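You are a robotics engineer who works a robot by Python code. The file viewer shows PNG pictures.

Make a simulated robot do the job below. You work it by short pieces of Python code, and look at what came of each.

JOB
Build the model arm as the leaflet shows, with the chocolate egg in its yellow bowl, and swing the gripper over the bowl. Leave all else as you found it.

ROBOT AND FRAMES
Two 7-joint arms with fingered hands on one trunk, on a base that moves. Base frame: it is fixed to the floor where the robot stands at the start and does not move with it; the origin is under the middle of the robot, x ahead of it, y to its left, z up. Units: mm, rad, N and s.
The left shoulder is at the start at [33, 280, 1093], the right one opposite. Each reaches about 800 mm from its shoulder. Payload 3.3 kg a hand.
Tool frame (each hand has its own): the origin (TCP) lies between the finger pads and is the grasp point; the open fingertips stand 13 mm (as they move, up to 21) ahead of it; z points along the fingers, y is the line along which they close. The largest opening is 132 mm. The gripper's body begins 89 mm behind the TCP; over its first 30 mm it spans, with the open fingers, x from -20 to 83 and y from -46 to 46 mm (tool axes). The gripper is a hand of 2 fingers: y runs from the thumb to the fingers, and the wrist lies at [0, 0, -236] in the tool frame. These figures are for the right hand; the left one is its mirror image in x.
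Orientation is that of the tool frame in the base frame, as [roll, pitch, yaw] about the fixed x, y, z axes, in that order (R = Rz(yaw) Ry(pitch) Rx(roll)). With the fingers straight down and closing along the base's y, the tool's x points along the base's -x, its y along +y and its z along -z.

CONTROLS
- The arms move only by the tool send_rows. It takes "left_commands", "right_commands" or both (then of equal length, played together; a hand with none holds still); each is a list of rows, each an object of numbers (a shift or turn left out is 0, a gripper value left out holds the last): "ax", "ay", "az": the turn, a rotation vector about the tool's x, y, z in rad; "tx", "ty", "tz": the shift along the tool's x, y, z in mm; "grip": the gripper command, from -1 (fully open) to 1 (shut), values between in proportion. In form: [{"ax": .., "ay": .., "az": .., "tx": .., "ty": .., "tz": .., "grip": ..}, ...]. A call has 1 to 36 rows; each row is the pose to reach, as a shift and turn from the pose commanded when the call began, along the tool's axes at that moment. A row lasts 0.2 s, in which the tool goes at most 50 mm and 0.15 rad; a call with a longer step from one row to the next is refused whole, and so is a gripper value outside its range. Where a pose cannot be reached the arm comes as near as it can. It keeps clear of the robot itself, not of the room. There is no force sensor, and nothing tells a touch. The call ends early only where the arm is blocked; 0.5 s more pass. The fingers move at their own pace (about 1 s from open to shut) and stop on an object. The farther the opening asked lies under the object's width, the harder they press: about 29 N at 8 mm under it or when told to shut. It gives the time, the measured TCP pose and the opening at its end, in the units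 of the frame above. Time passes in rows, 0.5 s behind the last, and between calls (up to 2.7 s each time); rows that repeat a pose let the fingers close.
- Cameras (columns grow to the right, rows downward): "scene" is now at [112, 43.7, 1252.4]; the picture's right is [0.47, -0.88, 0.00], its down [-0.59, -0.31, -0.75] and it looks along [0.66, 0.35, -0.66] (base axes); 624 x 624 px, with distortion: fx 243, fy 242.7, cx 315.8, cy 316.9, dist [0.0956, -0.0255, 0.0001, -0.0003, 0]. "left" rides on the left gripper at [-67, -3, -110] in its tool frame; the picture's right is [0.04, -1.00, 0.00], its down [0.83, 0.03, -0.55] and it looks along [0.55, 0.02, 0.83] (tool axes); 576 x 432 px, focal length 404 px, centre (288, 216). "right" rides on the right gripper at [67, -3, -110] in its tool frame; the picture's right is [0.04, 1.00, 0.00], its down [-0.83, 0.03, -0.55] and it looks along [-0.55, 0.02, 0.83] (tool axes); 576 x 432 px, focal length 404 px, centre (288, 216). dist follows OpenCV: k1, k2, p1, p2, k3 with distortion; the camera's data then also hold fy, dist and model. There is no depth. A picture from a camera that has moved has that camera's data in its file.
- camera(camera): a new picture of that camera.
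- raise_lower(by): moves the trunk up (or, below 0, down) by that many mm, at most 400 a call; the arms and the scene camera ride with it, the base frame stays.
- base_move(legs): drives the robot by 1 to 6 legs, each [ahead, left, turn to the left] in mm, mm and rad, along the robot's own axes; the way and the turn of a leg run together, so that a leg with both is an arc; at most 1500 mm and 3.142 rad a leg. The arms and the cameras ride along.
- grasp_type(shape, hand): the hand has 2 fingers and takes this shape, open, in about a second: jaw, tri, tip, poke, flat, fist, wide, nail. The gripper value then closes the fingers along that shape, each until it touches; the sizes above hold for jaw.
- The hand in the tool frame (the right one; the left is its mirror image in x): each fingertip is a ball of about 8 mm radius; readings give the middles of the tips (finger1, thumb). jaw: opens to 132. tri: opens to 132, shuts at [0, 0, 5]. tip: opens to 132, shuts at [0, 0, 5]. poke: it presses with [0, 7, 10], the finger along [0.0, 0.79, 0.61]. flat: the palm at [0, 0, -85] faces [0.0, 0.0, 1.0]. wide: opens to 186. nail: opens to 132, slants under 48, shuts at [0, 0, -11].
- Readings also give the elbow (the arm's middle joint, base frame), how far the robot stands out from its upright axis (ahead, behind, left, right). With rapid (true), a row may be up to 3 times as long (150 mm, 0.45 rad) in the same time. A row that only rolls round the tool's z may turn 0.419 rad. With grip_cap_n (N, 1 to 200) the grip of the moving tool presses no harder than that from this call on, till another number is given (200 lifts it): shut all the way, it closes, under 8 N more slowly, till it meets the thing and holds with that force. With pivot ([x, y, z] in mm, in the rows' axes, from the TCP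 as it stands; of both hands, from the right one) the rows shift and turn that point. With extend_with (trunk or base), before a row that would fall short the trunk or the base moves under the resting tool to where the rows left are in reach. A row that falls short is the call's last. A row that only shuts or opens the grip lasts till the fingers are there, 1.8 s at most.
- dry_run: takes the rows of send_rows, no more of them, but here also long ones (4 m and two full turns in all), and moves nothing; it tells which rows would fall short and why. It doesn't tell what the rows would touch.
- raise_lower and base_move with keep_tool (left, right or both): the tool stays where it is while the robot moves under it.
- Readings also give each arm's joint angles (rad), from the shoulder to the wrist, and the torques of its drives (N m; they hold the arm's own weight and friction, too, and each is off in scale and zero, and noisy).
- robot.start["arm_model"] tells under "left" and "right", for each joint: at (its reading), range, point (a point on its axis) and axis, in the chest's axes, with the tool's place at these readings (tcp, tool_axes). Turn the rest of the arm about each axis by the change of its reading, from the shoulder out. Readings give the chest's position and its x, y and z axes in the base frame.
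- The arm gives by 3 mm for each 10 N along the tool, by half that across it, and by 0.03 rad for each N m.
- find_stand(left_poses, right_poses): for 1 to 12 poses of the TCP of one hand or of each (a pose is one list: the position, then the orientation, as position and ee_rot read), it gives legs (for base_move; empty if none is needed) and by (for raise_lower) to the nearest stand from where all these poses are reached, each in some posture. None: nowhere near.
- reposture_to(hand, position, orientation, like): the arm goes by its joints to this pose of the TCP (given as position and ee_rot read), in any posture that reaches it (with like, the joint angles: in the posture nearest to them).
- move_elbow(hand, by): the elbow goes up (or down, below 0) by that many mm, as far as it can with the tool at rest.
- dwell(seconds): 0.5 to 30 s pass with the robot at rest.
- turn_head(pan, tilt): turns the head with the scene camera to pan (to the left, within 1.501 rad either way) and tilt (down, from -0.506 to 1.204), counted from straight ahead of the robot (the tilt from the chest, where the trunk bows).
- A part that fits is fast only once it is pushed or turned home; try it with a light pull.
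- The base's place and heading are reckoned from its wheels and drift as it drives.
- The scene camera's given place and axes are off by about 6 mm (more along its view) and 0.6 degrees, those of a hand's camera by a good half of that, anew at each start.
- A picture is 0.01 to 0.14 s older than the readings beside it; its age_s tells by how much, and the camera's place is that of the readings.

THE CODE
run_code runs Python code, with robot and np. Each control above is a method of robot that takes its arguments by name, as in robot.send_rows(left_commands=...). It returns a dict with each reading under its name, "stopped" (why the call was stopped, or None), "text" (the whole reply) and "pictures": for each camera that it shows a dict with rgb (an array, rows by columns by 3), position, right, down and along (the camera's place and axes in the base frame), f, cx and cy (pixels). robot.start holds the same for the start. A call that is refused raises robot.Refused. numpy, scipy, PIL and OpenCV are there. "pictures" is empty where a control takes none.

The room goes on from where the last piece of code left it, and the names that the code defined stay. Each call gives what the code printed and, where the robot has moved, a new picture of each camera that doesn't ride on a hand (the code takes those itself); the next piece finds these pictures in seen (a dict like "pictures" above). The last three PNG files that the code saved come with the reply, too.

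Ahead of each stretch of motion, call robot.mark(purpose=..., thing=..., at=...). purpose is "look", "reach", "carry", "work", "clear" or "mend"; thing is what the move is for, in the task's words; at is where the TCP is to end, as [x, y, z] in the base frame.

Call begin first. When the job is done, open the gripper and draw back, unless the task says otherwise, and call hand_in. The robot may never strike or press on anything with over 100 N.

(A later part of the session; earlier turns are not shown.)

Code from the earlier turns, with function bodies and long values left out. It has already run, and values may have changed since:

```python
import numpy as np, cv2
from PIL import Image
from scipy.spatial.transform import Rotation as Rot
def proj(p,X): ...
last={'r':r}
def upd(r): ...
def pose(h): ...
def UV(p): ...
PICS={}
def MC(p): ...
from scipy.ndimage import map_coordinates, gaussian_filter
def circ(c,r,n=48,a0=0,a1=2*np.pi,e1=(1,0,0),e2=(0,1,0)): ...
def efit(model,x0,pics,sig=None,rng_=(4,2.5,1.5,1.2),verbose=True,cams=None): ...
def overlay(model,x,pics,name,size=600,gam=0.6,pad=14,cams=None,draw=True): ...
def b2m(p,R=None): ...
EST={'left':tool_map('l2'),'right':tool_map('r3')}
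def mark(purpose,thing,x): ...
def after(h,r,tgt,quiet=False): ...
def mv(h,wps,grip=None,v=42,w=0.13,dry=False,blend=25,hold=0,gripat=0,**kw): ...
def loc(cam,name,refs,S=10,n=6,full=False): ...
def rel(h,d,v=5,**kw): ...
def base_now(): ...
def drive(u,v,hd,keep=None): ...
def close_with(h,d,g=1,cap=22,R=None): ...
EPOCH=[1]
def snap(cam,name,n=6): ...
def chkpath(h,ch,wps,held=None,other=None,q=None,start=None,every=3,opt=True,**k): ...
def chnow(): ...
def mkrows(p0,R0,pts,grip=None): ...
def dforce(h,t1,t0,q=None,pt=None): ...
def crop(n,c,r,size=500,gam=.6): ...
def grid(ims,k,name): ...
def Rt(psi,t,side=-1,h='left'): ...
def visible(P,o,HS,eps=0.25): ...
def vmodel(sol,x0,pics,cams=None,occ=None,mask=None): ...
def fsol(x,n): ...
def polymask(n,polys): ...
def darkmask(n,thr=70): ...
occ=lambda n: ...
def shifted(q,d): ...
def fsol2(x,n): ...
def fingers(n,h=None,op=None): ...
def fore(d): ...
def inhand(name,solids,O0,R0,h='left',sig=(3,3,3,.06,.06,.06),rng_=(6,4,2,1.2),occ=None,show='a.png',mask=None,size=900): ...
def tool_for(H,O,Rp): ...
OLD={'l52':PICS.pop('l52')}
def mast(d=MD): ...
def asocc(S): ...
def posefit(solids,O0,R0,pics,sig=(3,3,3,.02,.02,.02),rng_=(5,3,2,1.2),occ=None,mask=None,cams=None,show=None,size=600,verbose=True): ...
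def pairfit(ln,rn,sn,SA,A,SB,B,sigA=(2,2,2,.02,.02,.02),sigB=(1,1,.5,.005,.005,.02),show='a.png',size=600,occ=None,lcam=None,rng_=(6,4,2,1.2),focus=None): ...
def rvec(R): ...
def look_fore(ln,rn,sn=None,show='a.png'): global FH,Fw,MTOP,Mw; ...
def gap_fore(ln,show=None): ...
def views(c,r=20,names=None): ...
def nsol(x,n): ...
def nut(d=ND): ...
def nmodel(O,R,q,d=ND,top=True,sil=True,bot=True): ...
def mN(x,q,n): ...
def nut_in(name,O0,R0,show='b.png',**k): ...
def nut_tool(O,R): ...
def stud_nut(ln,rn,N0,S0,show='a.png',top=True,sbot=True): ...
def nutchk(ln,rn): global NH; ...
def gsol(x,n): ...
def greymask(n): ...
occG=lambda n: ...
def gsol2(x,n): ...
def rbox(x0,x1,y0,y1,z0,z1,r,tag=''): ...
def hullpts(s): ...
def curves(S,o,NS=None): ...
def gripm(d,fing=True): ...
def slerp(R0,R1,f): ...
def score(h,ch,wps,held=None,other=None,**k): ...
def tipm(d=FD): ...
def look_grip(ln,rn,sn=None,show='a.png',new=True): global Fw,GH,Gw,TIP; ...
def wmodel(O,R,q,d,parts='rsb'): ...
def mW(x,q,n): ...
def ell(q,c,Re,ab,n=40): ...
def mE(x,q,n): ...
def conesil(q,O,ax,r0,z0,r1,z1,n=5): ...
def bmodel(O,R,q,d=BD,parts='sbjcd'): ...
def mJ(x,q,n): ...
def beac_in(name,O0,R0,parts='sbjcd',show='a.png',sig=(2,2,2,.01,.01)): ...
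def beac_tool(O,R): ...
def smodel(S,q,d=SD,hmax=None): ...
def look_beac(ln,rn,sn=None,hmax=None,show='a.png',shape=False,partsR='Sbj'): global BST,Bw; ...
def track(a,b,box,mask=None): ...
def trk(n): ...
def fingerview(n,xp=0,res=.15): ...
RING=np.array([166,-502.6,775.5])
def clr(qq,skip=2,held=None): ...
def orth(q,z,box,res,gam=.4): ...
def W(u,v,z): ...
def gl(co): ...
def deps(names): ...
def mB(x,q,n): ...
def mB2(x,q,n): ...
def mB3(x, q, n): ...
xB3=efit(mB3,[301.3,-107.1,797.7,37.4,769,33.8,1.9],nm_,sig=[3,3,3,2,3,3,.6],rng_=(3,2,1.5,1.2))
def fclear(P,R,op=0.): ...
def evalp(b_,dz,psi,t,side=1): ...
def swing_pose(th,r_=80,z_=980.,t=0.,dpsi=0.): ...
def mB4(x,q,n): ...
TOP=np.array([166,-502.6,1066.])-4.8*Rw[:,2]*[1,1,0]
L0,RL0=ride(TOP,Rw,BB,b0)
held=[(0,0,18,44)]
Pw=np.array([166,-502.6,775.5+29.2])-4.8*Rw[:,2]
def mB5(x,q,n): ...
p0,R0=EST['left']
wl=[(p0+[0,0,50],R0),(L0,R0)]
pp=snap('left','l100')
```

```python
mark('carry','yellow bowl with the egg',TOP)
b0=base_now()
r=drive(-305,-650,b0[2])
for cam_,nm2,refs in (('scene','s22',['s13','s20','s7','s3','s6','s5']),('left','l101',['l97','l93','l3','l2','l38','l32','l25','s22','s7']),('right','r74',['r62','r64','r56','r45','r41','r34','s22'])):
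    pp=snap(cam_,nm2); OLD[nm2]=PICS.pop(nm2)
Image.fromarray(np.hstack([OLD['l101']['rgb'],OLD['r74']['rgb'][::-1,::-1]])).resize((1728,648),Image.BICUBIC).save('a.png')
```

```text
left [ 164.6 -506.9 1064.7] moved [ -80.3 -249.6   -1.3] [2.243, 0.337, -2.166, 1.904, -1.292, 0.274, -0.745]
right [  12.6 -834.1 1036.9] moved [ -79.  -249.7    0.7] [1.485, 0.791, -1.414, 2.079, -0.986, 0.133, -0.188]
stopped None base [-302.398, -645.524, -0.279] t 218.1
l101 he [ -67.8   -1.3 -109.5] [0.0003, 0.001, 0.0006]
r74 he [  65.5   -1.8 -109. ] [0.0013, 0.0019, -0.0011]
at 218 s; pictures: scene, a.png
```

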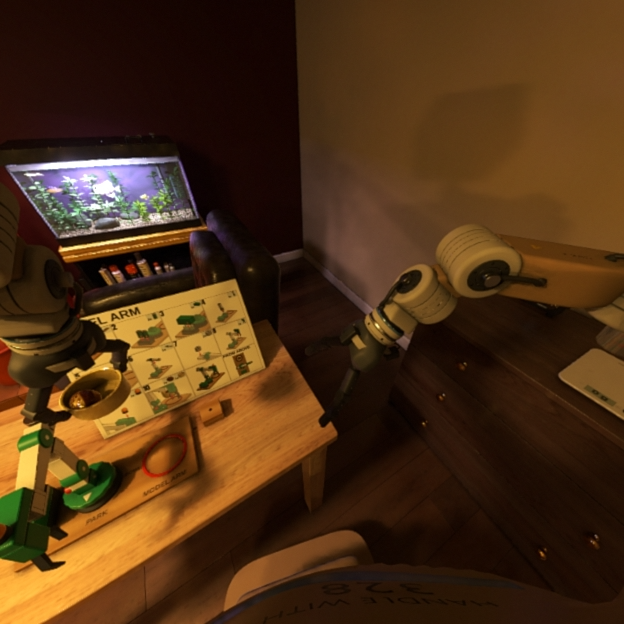

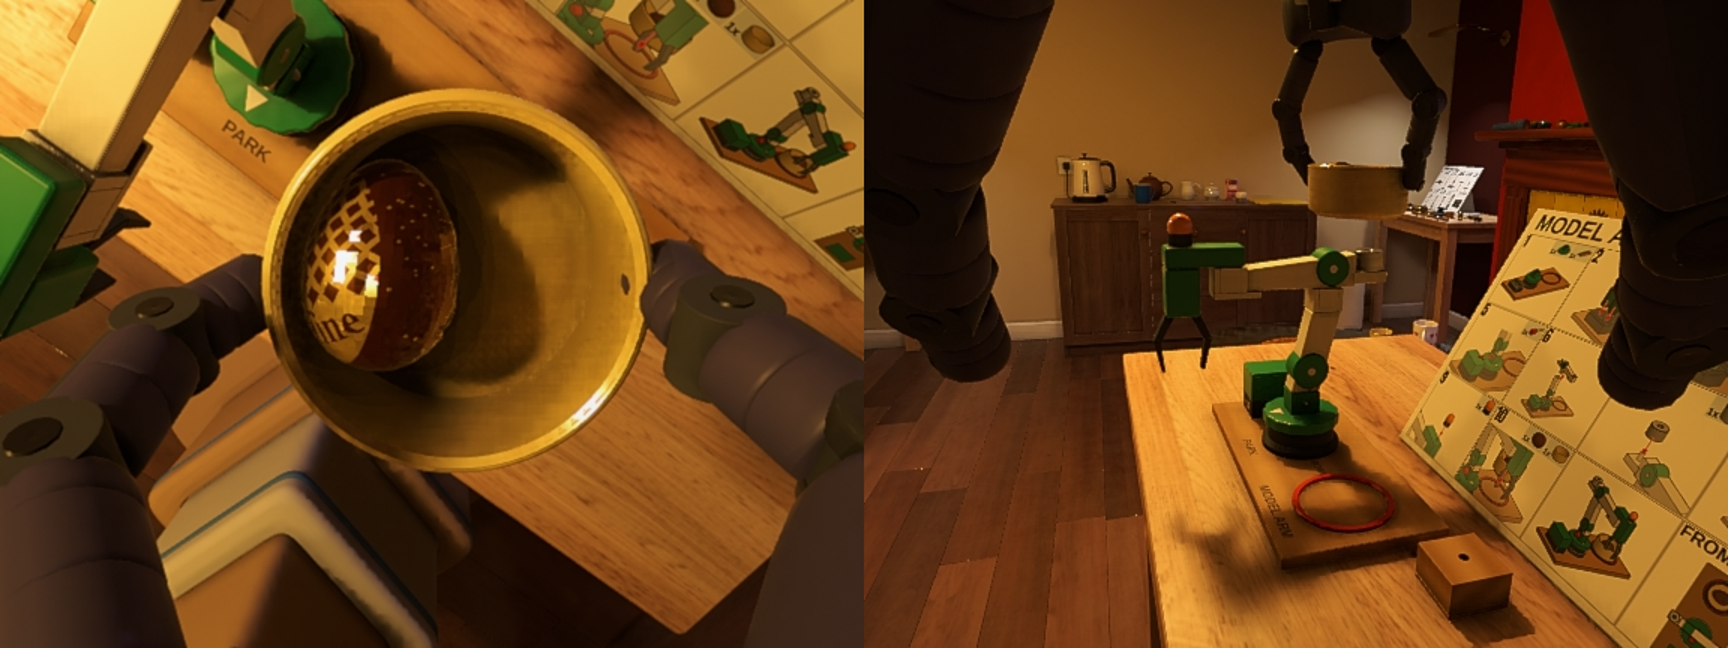

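```python
for cam_,nm2,refs in (('scene','s23',['s13','s20','s7','s3','s6','s5']),('right','r75',['r62','r64','r56','r45','r41','r34','s23','s20']),('left','l102',['l3','l2','l38','l32','l25','l37','s23','s7','s20','r75','l64'])):
    try: loc(cam_,nm2,refs,S=16)
    except Exception as e: print('fail',nm2,e)
```

```text
('so', 5) [ 0.4  8.9 10.3] +- [1.1 1.1 1.2]
('n', 's23') [ 0.   0.  -2.1 -0.3 -0.3  0.1] +- [1.  1.  0.2 0.2 0.3 1.2]
s23-s13T 222/224; s23-s13P 52/54; s23-s13L 284/286; s23-s20T 216/217; s23-s20P 36/36; s23-s20L 281/283; s23-s7T 195/195; s23-s7P 48/49; s23-s7L 277/277; s23-s3T 242/245; s23-s3L 299/299; s23-s6T 238/253; s23-s6P 37/43; s23-s6L 303/305; s23-s5T 183/189; s23-s5L 296/296
r75 he [  65.5   -1.8 -109. ] [0.0013, 0.0019, -0.0011]
('n', 'r75') [ 0.3 -1.1 -1.4  1.2 -0.4  0.2] +- [0.  0.  0.  0.1 0.1 0.1]
r75-r62T 108/111; r75-r62L 47/49; r75-r64T 132/137; r75-r64P 4/9; r75-r64L 47/48; r75-r56T 152/155; r75-r56P 4/6; r75-r56L 48/49; r75-r45T 127/133; r75-r45P 11/30; r75-r45L 43/45; r75-r41T 158/175; r75-r41P 18/36; r75-r41L 160/167; r75-r34T 151/164; r75-r34L 162/169; r75-s23T 56/56; r75-s23P 44/50; r75-s23L 126/126; r75-s20T 156/156; r75-s20P 31/33; r75-s20L 175/176
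tool [  13.7 -828.3 1035.8] vs est [ 1.1  5.8 -1.1] [ 0.5 -1.5  2.1]
l102 he [ -67.8   -1.3 -109.5] [0.0003, 0.001, 0.0006]
('n', 'l102') [-0.7 -1.7 -1.9  1.5  0.5  1.2] +- [0.2 0.1 0.1 0.3 0.5 0.1]
l102-l2L 5/5; l102-l38T 49/49; l102-l38L 18/19; l102-l32T 38/38; l102-l25L 32/32; l102-l37T 9/9; l102-l37L 13/15; l102-s23T 70/70; l102-s23P 5/5; l102-s23L 44/44; l102-s7T 73/73; l102-s7P 6/8; l102-s7L 28/28; l102-s20T 73/73; l102-s20L 36/36; l102-r75T 12/12; l102-r75P 4/6; l102-r75L 40/40; l102-l64L 8/9; l102-l2T 6/6; l102-l25T 6/6; l102-l64T 7/7
tool [ 164.3 -501.7 1062.6] vs est [-0.2  5.2 -2.1] [0.5 1.8 1.1]
at 218 s; pictures: none, as the robot has not moved
```

```python
def tsil(q,c0,Rr,rt,a0,a1,sgn,k=24,Rm=np.eye(3)):
    o=Rm.T@(q['position']-c0); a=np.arctan2(o[1],o[0]); t=np.linspace(a+a0,a+a1,k); er=np.c_[np.cos(t),np.sin(t),0*t]; P=Rr*er; d=o-P; dr=(d*er).sum(1); dz=d[:,2]
    D=np.hypot(dr,dz); ang=np.arctan2(dz,dr)-sgn*np.arccos(rt/D)
    return c0+(P+rt*(np.cos(ang)[:,None]*er+np.sin(ang)[:,None]*[0,0,1]))@Rm.T
def mR(x,q,n):
    c0=np.array(x[:3]); return [tsil(q,c0,x[3],x[4],-np.pi,np.pi,s_,60) for s_ in (1,-1)]
cand=[]
for n_ in PICS:
    if 'n' not in PICS[n_] or PICS[n_]['ep']!=EPOCH[0]: continue
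    q_=MC(n_); z_=(RING-q_['position'])@q_['along']
    if z_<50: continue
    uv_=proj(q_,RING); hh,ww=q_['rgb'].shape[:2]
    if 40<uv_[0]<ww-40 and 40<uv_[1]<hh-40: cand.append((round(float(q_['f']/z_),2),n_))
print(sorted(cand,reverse=True))
nm_=['r75','s23','s20']
xR=efit(mR,[166,-502.6,777,42.5,2.3],nm_,sig=[5,5,2,3,1])
overlay(mR,xR,['r75','s23','s20','r64'],'a.png',size=700)
overlay(mR,xR,['r75','s23','s20','r64'],'b.png',size=700,draw=False)
```

```text
[(1.47, 'l46'), (1.46, 'l47'), (1.42, 'l49'), (1.38, 'l48'), (1.01, 'l102'), (0.8, 'r44'), (0.8, 'r43'), (0.8, 'r42'), (0.8, 'r41'), (0.8, 'r40'), (0.75, 'r75'), (0.42, 's6'), (0.4, 's9'), (0.4, 's8'), (0.4, 's7'), (0.4, 's23'), (0.4, 's12'), (0.4, 's11'), (0.4, 's10'), (0.38, 's21'), (0.38, 's20'), (0.38, 's19'), (0.38, 's18'), (0.38, 's17'), (0.38, 's16'), (0.38, 's15'), (0.38, 's14'), (0.38, 's13')]
fit [166.007, -508.09, 776.665, 42.295, 0.05] sd [0.16, 0.22, 0.18, 0.08, 0.05] rms 0.66
at 218 s; pictures: a.png, b.png
```

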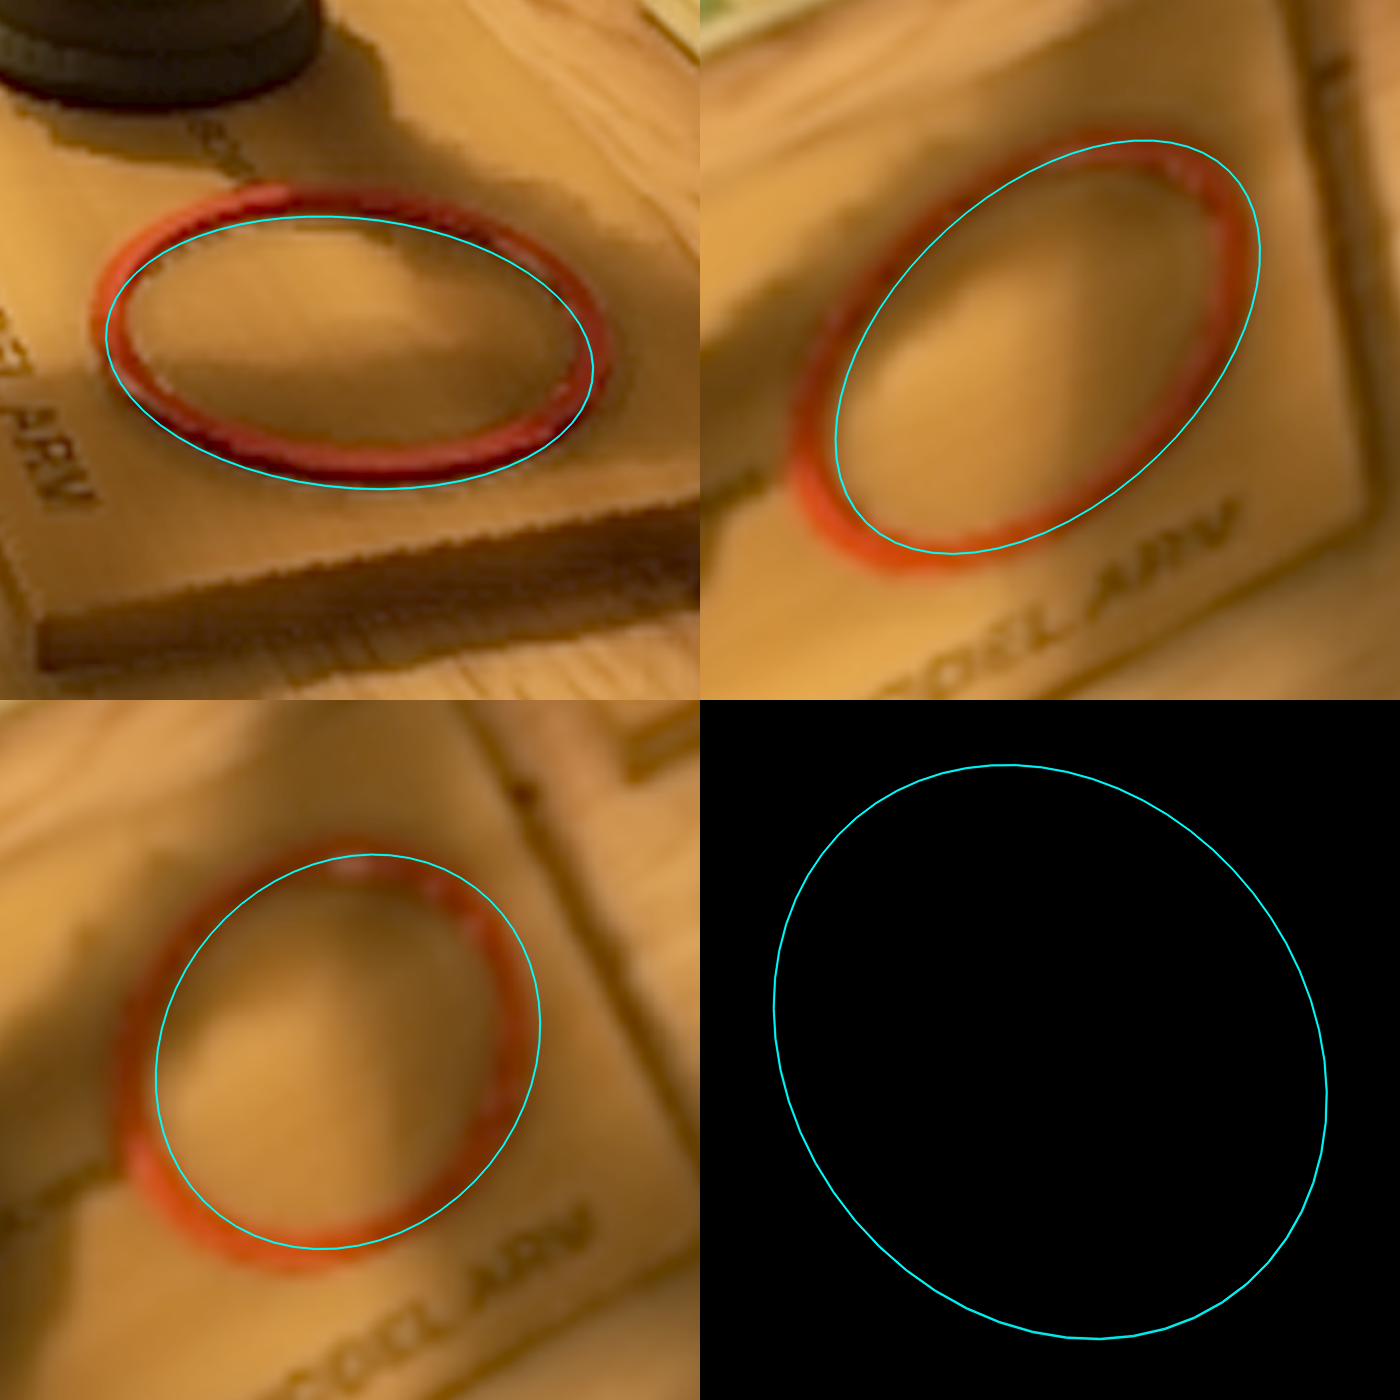

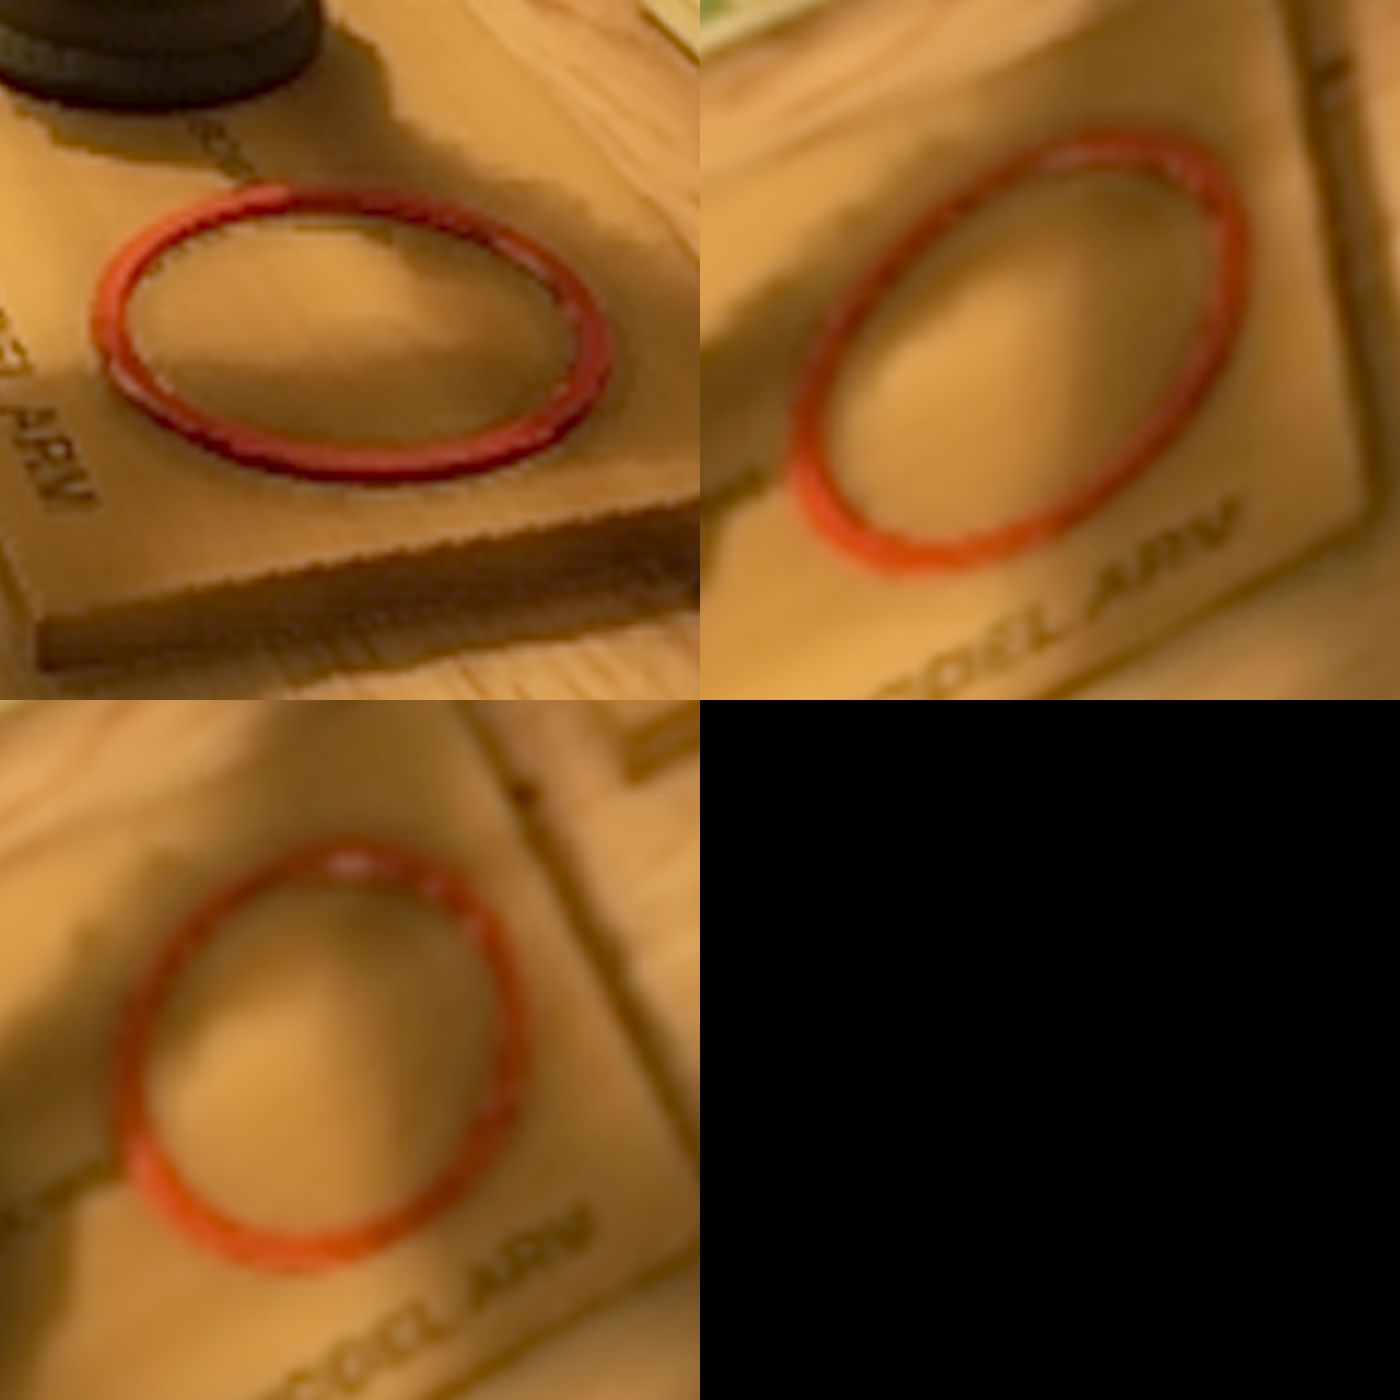

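```python
from scipy.optimize import minimize
def redmap(q): 
    a=q['rgb'].astype(float)+3; return gaussian_filter(np.clip((a[...,0]-a[...,1])/(a[...,0]+a[...,1])-.25,0,.3),.7)
def ringfit(names,x0,cams=None):
    Q={n:(cams[n] if cams else MC(n)) for n in names}; M={n:redmap(Q[n]) for n in names}
    def f(x):
        s=0
        for n in names:
            uv=proj(Q[n],circ(x[:3],x[3],120)); s-=map_coordinates(M[n],[uv[:,1],uv[:,0]],order=3,mode='nearest').mean()
        return s+((x[2]-778)/3)**2*1e-3
    return minimize(f,x0,method='Powell').x
for nm_ in (['r75','s23','s20'],['r75','s23'],['r75','r44','r41','s7','s23'],['r75','l46','l47','s23']):
    print(nm_,np.round(ringfit(nm_,[166,-503,778,42.5]),2))
xr=ringfit(['r75','s23','s20'],[166,-503,778,42.5]); xR=np.r_[xr,2.6]
overlay(mR,xR,['r75','s23','s20','r44','l46','l49'],'a.png',size=520)
```

```text
['r75', 's23', 's20'] [ 167.9 -503.2  777.7   42.3]
['r75', 's23'] [ 168.  -503.6  777.9   42.3]
['r75', 'r44', 'r41', 's7', 's23'] [ 167.8 -503.4  777.8   42.2]
['r75', 'l46', 'l47', 's23'] [ 167.1 -504.   778.6   42.3]
at 218 s; pictures: a.png
```

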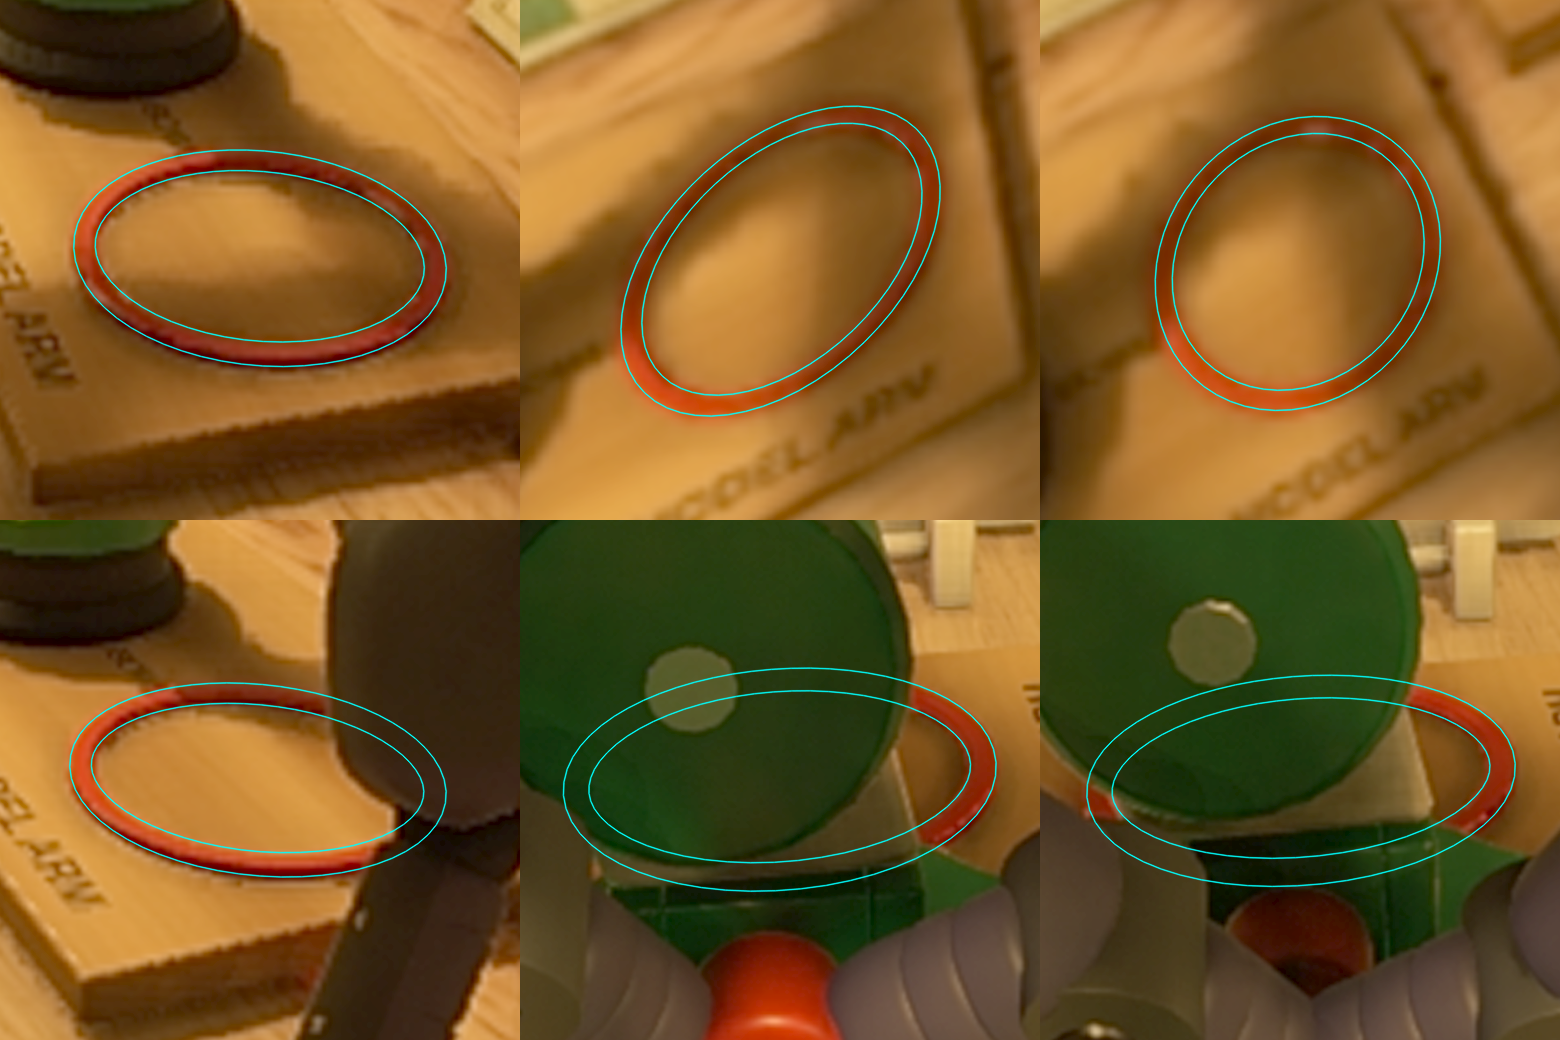

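```python
RING=np.array([167.9,-503.3,775.5])
def mH(x,q,n):
    Rm=Rot.from_rotvec([x[3],x[4],0]).as_matrix(); c0=np.array(x[:3]); a=.7
    def sil(a0,a1,k):
        o=Rm.T@(q['position']-c0); b=np.arctan2(o[1],o[0]); return tsil(q,c0,xB3[3],xB3[6],a0-b,a1-b,1,k,Rm)
    fl=lambda a0,a1,k=12: c0+circ([0,0,xB3[4]-xB3[2]],xB3[5],k,a0,a1)@Rm.T
    return [sil(a-1.3,a+1.3,40),sil(a+np.pi-1.1,a+np.pi+1.1,30),fl(a-2.6,a-.3,30)]
def bowlfit(n):
    P_,R_=EST['left']; c0=P_+R_@np.array([.4,-.6,4.5])+[0,0,7.2]
    x=efit(mH,np.r_[c0,0,0],[n],sig=[3,3,3,.05,.05]); print('rim centre in tool',R_.T@(x[:3]-P_)); return x
xH=bowlfit('l102')
P_,R_=EST['left']; HB=R_.T@(xH[:3]-P_)
Rw=Rt(0.70,0.30,1)
Pw=RING+[0,0,xB3[2]-761.3]-Rw@HB; print(Pw, np.round(Rot.from_matrix(Rw@R_.T).as_rotvec(),3))
wd=[(Pw+[0,0,200],Rw),(Pw+[0,0,19],Rw)]
ch=chnow(); _=chkpath('left',ch,wd,held=held,v=30,every=2)
print(mv('left',wd,v=30,dry=True))
overlay(mH,xH,['l102'],'a.png',size=700)
```

```text
fit [166.297, -502.564, 1065.141, 0.036, 0.01] sd [0.04, 0.04, 0.08, 0.0, 0.0] rms 0.84
rim centre in tool [-1.7 -2.  -2.1]
[ 165.9 -502.4  809.4] [-0.  0. -0.]
9 rows
0 e 0 m 0.28 [2.24, 0.3, -2.26, 1.91, -1.18, 0.26, -0.72] [165.0, -502.0, 1048.0] elb [41.0, -386.0, 1430.0] clr 71 19
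2 e 0 m 0.30 [2.07, 0.3, -2.27, 1.88, -1.16, 0.1, -0.7] [166.0, -502.0, 989.0] elb [64.0, -392.0, 1387.0] clr 56 19
4 e 0 m 0.31 [1.89, 0.3, -2.26, 1.81, -1.15, -0.04, -0.71] [166.0, -502.0, 931.0] elb [80.0, -398.0, 1338.0] clr 56 19
6 e 0 m 0.32 [1.7, 0.29, -2.24, 1.69, -1.14, -0.17, -0.77] [166.0, -502.0, 872.0] elb [88.0, -402.0, 1285.0] clr 49 19
8 e 0 m 0.34 [1.55, 0.29, -2.2, 1.56, -1.12, -0.26, -0.86] [166.0, -502.0, 828.0] elb [87.0, -403.0, 1243.0] clr 5 19
9 every row is in reach
True
at 218 s; pictures: scene, a.png
```

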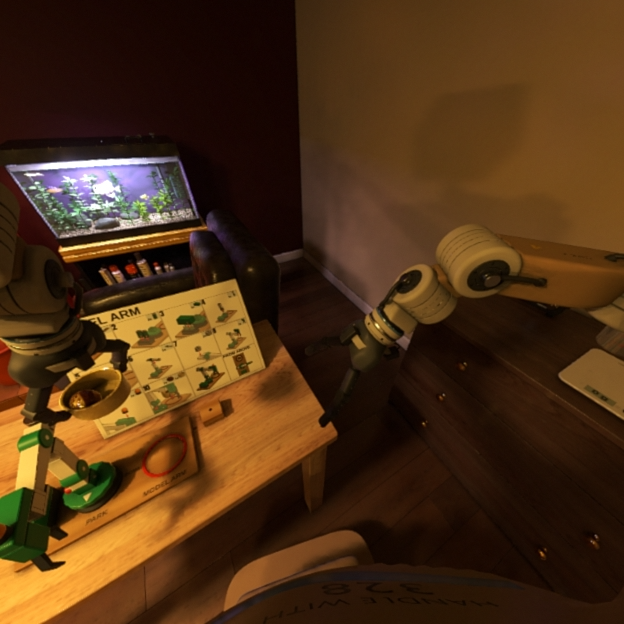

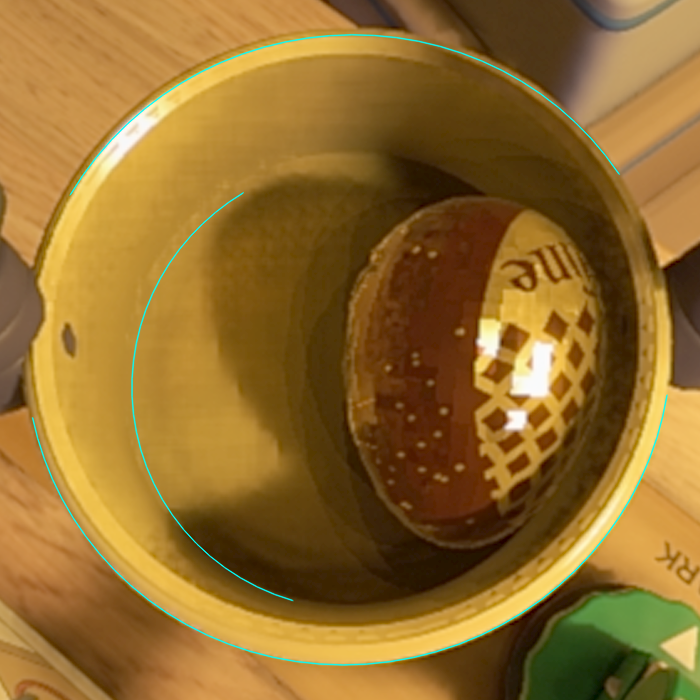

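```python
mark('carry','yellow bowl with the egg',Pw)
r=mv('left',wd,v=30)
for cam_,nm2,refs in (('right','r76',['r75','r41','r34','s23','s20']),('left','l103',['l102','l3','l2','l38','l32','l25','l37','s23','s7','s20','r75','l64'])):
    try: loc(cam_,nm2,refs,S=10)
    except Exception as e: print('fail',nm2,e)
xH=bowlfit('l103')
Image.fromarray(PICS['l103']['rgb']).resize((1152,864),Image.BICUBIC).save('a.png')
grid([crop('r76',RING+[0,0,30],80,size=800)],1,'b.png')
```

```text
left t 221.0 stop None at [ 168.1 -502.8  831.9] err [ 2.2 -0.4  3.5] [-2.0, 3.0, 1.0] open 69.7 tips [[-0.7, 42.0, 5.5], [-0.5, -45.5, 4.9]] 
   q [1.58, 0.288, -2.21, 1.593, -1.129, -0.243, -0.834] tq [15.05, -0.47, 4.59, -0.56, -0.54, -0.16, 0.01] elb [  87.  -398.9 1247.1]
r76 he [  65.6   -1.8 -111.4] [-0.0001, -0.0011, -0.0002]
('n', 'r76') [ 0.1 -0.2 -2.3  0.6 -1.  -0. ] +- [0.  0.  0.  0.  0.  0.1]
r76-r75T 300/306; r76-r75P 71/71; r76-r75L 203/213; r76-r41T 114/125; r76-r41P 15/37; r76-r41L 159/166; r76-r34T 110/119; r76-r34L 158/166; r76-s23T 48/48; r76-s23P 35/40; r76-s23L 123/123; r76-s20T 126/126; r76-s20P 22/22; r76-s20L 175/177
tool [  14.2 -827.4 1035.7] vs est [ 0.4  0.9 -0.2] [-0.4  0.1  0.3]
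l103 he [ -67.2   -2.7 -110.8] [0.0005, -0.0012, -0.0012]
('n', 'l103') [-1.1 -0.2 -0.3  0.4  0.6  0.9] +- [0.2 0.3 0.2 1.  1.  0.8]
l103-l2T 6/6; l103-l38T 4/4; l103-l25T 7/7; l103-s23T 20/20; l103-s23P 5/6; l103-s7T 12/12; l103-s20T 10/10; l103-r75T 24/24; l103-r75P 2/4
tool [ 166.8 -502.8  832.4] vs est [ 0.9 -0.4  4. ] [-1.8  3.2  2.3]
fit [168.855, -503.622, 835.689, -0.014, 0.016] sd [0.03, 0.04, 0.06, 0.0, 0.0] rms 0.59
rim centre in tool [-1.9 -2.  -2.8]
at 221 s; pictures: scene, a.png, b.png
```

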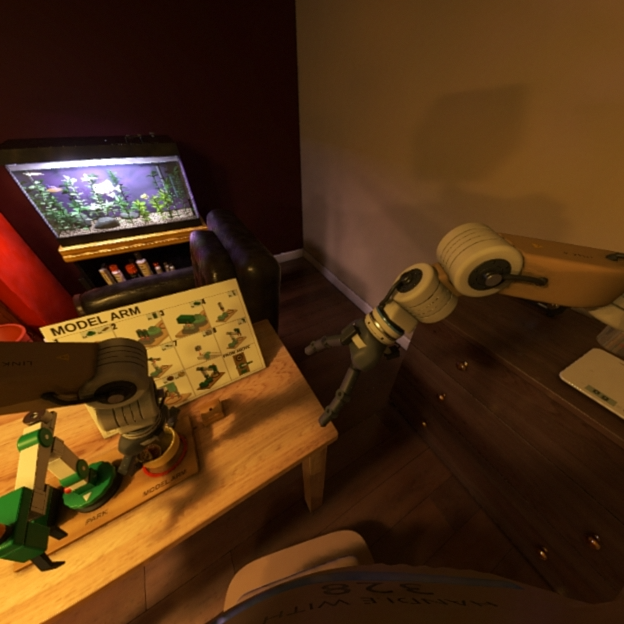

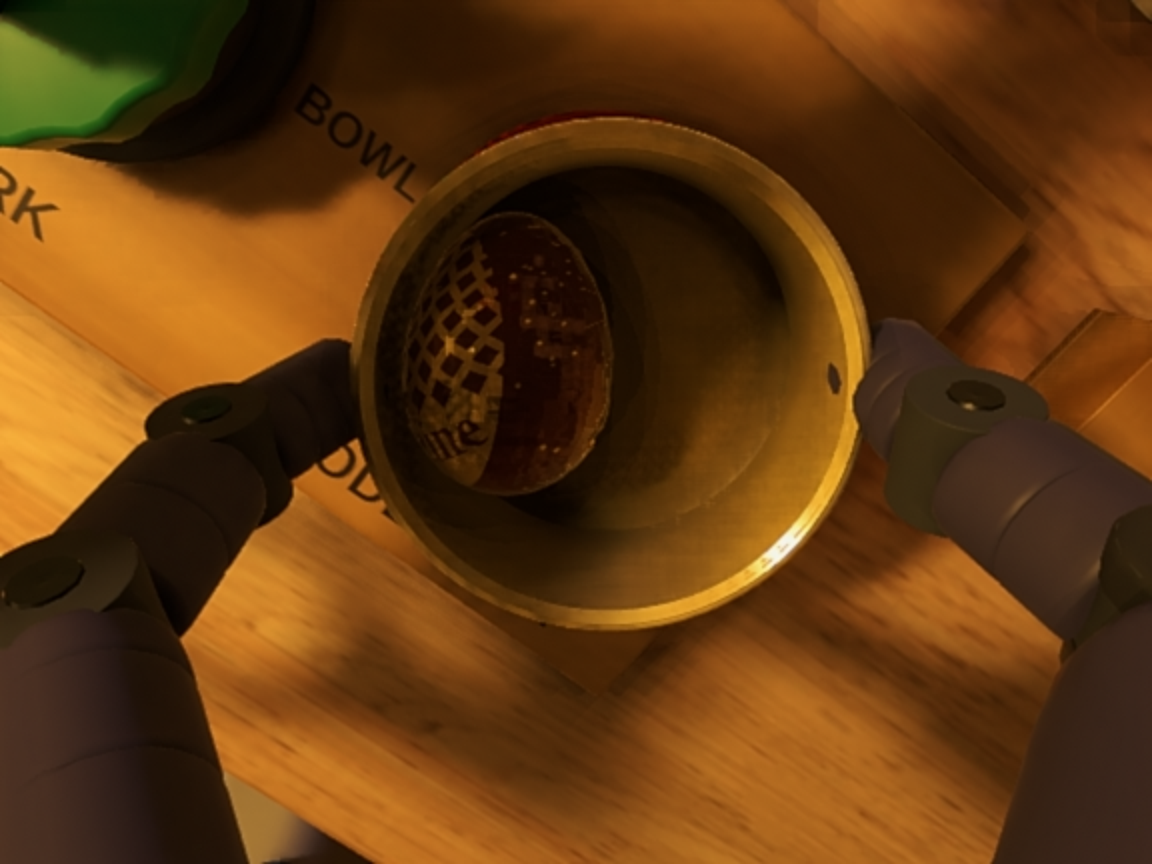

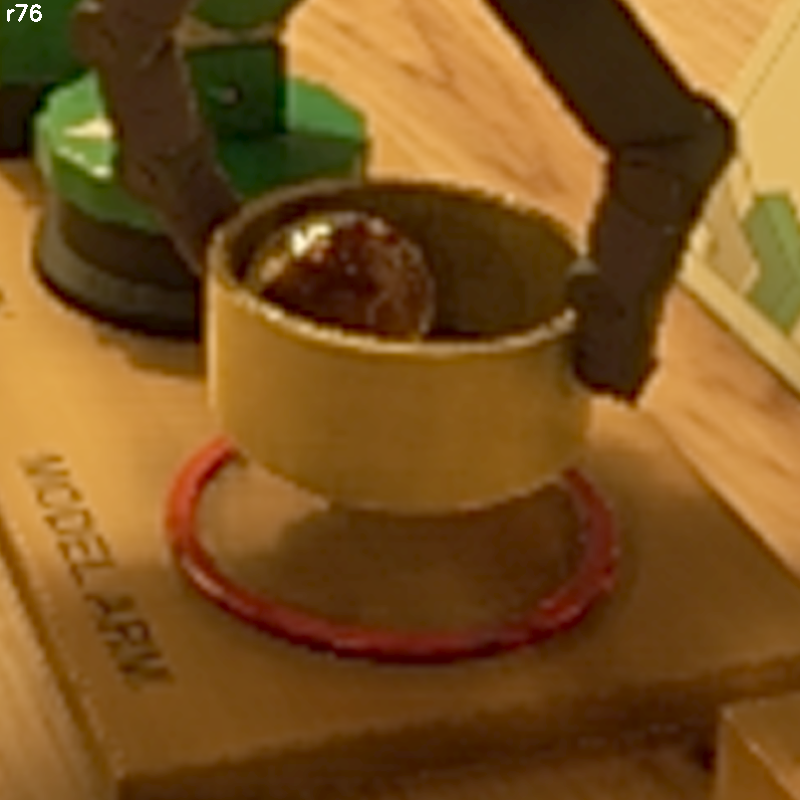

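```python
def mH2(x,q,n):
    if n.startswith('l'): return mH(x,q,n)[:2]
    Rm=Rot.from_rotvec([x[3],x[4],0]).as_matrix(); c0=np.array(x[:3])
    return [tsil(q,c0,xB3[3],xB3[6],np.pi-1.0,np.pi+1.0,1,24,Rm),tsil(q,c0,xB3[3],xB3[6],-1.0,1.0,-1,24,Rm),tsil(q,c0+Rm@[0,0,-33.4],x[5],3,-1.1,1.1,1,24,Rm)]
xH2=efit(mH2,np.r_[xH[:3],0,0,34],['l103','r76'],sig=[3,3,3,.03,.03,2])
print(ringfit(['r76','s23'],np.r_[RING[:2],777.8,42.3]))
overlay(lambda x,q,n: mH2(x,q,n)+mR(xR,q,n),xH2,['l103','r76'],'a.png',size=750)
```

```text
fit [168.963, -503.636, 835.459, -0.014, 0.03, 31.356] sd [0.04, 0.04, 0.06, 0.0, 0.0, 0.2] rms 0.62
[ 168.2 -503.7  777.6   42.4]
at 221 s; pictures: a.png
```

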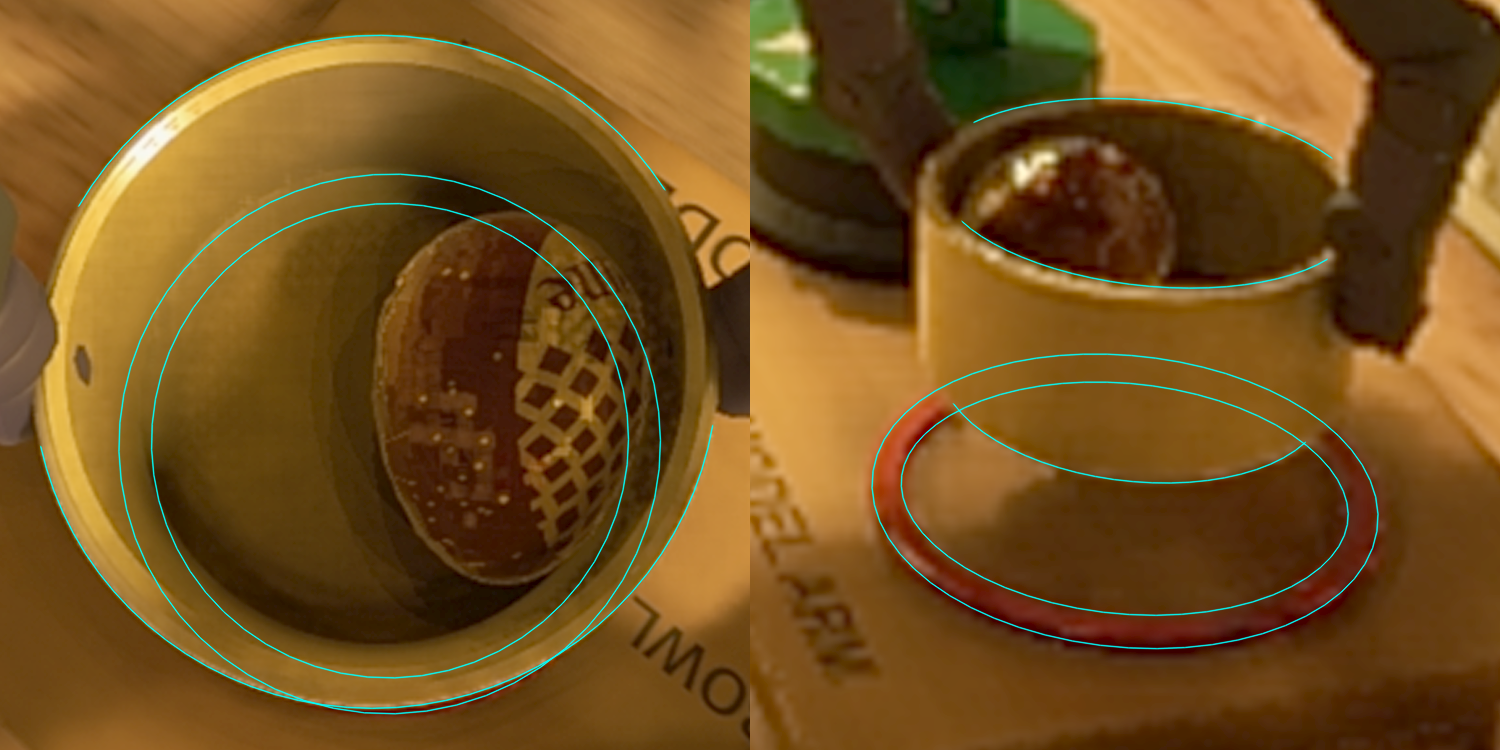

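```python
p0,R0=EST['left']; T0=np.array(last['r']['left_joint torques'])
Pw=p0+np.array([-.6,.4,-24.0])
mark('carry','yellow bowl with the egg',Pw)
rows=mkrows(p0,R0,[(p0+(Pw-p0)*np.array([1,1,f_]),R0) for f_ in (.36,.68,.9,1.)])
r=upd(robot.send_rows(left_commands=rows)); after('left',r,(Pw,R0))
print(dforce('left',np.array(r['left_joint torques']),T0))
for cam_,nm2,refs in (('right','r77',['r75','r76','s23','s20']),('left','l104',['l103','l2','l38','l25','s23','s7','s20','r75'])):
    try: loc(cam_,nm2,refs,S=10)
    except Exception as e: print('fail',nm2,e)
xH2=efit(mH2,np.r_[168.3,-503.3,811.8,0,0,31.4],['l104','r77'],sig=[3,3,3,.03,.03,.2])
Image.fromarray(PICS['l104']['rgb']).resize((1152,864),Image.BICUBIC).save('a.png')
grid([crop('r77',RING+[0,0,20],70,size=800)],1,'b.png')
```

```text
left t 222.3 stop None at [ 168.3 -502.7  808.3] err [ 2.1 -0.3 -0.1] [0.0, -2.0, -2.0] open 69.7 tips [[-0.7, 42.0, 5.5], [-0.5, -45.5, 4.9]] 
   q [1.464, 0.29, -2.15, 1.494, -1.133, -0.311, -0.911] tq [12.28, 0.29, 4.44, -0.03, 0.09, 0.1, 0.02] elb [  81.7 -398.1 1224.6]
(array([ 0.2, -0.8, -6.9]), array([-0.3,  1.1,  0.4,  0.3,  0. , -0.1,  0. ]))
r77 he [  65.6   -2.  -111.4] [-0.0019, -0.0012, -0.0004]
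('n', 'r77') [ 0.1 -0.2 -2.1  0.5 -0.9 -0.1] +- [0. 0. 0. 0. 0. 0.]
r77-r75T 298/305; r77-r75P 70/71; r77-r75L 199/209; r77-r76T 283/287; r77-r76P 72/72; r77-r76L 211/212; r77-s23T 46/46; r77-s23P 34/38; r77-s23L 123/123; r77-s20T 109/109; r77-s20P 21/21; r77-s20L 174/175
tool [  14.1 -827.5 1035.7] vs est [-0.1 -0.1  0. ] [-0.1 -0.2 -0.1]
l104 he [ -65.5   -1.7 -109.1] [-0.0011, -0.0014, -0.0013]
('n', 'l104') [-0.4 -0.8  0.8  0.1 -0.1  0.7] +- [0.2 0.3 0.2 1.1 1.  0.7]
l104-l103T 10/11; l104-l103P 5/7; l104-l2T 5/6; l104-r75T 13/13; l104-s23T 6/6; l104-s7T 4/4; l104-s20T 4/4
tool [ 166.2 -503.1  807.8] vs est [ 0.  -0.8 -0.6] [ 1.4 -2.2  0. ]
fit [168.266, -503.942, 811.459, -0.004, 0.017, 31.644] sd [0.04, 0.03, 0.06, 0.0, 0.0, 0.14] rms 0.62
at 222 s; pictures: scene, a.png, b.png
```

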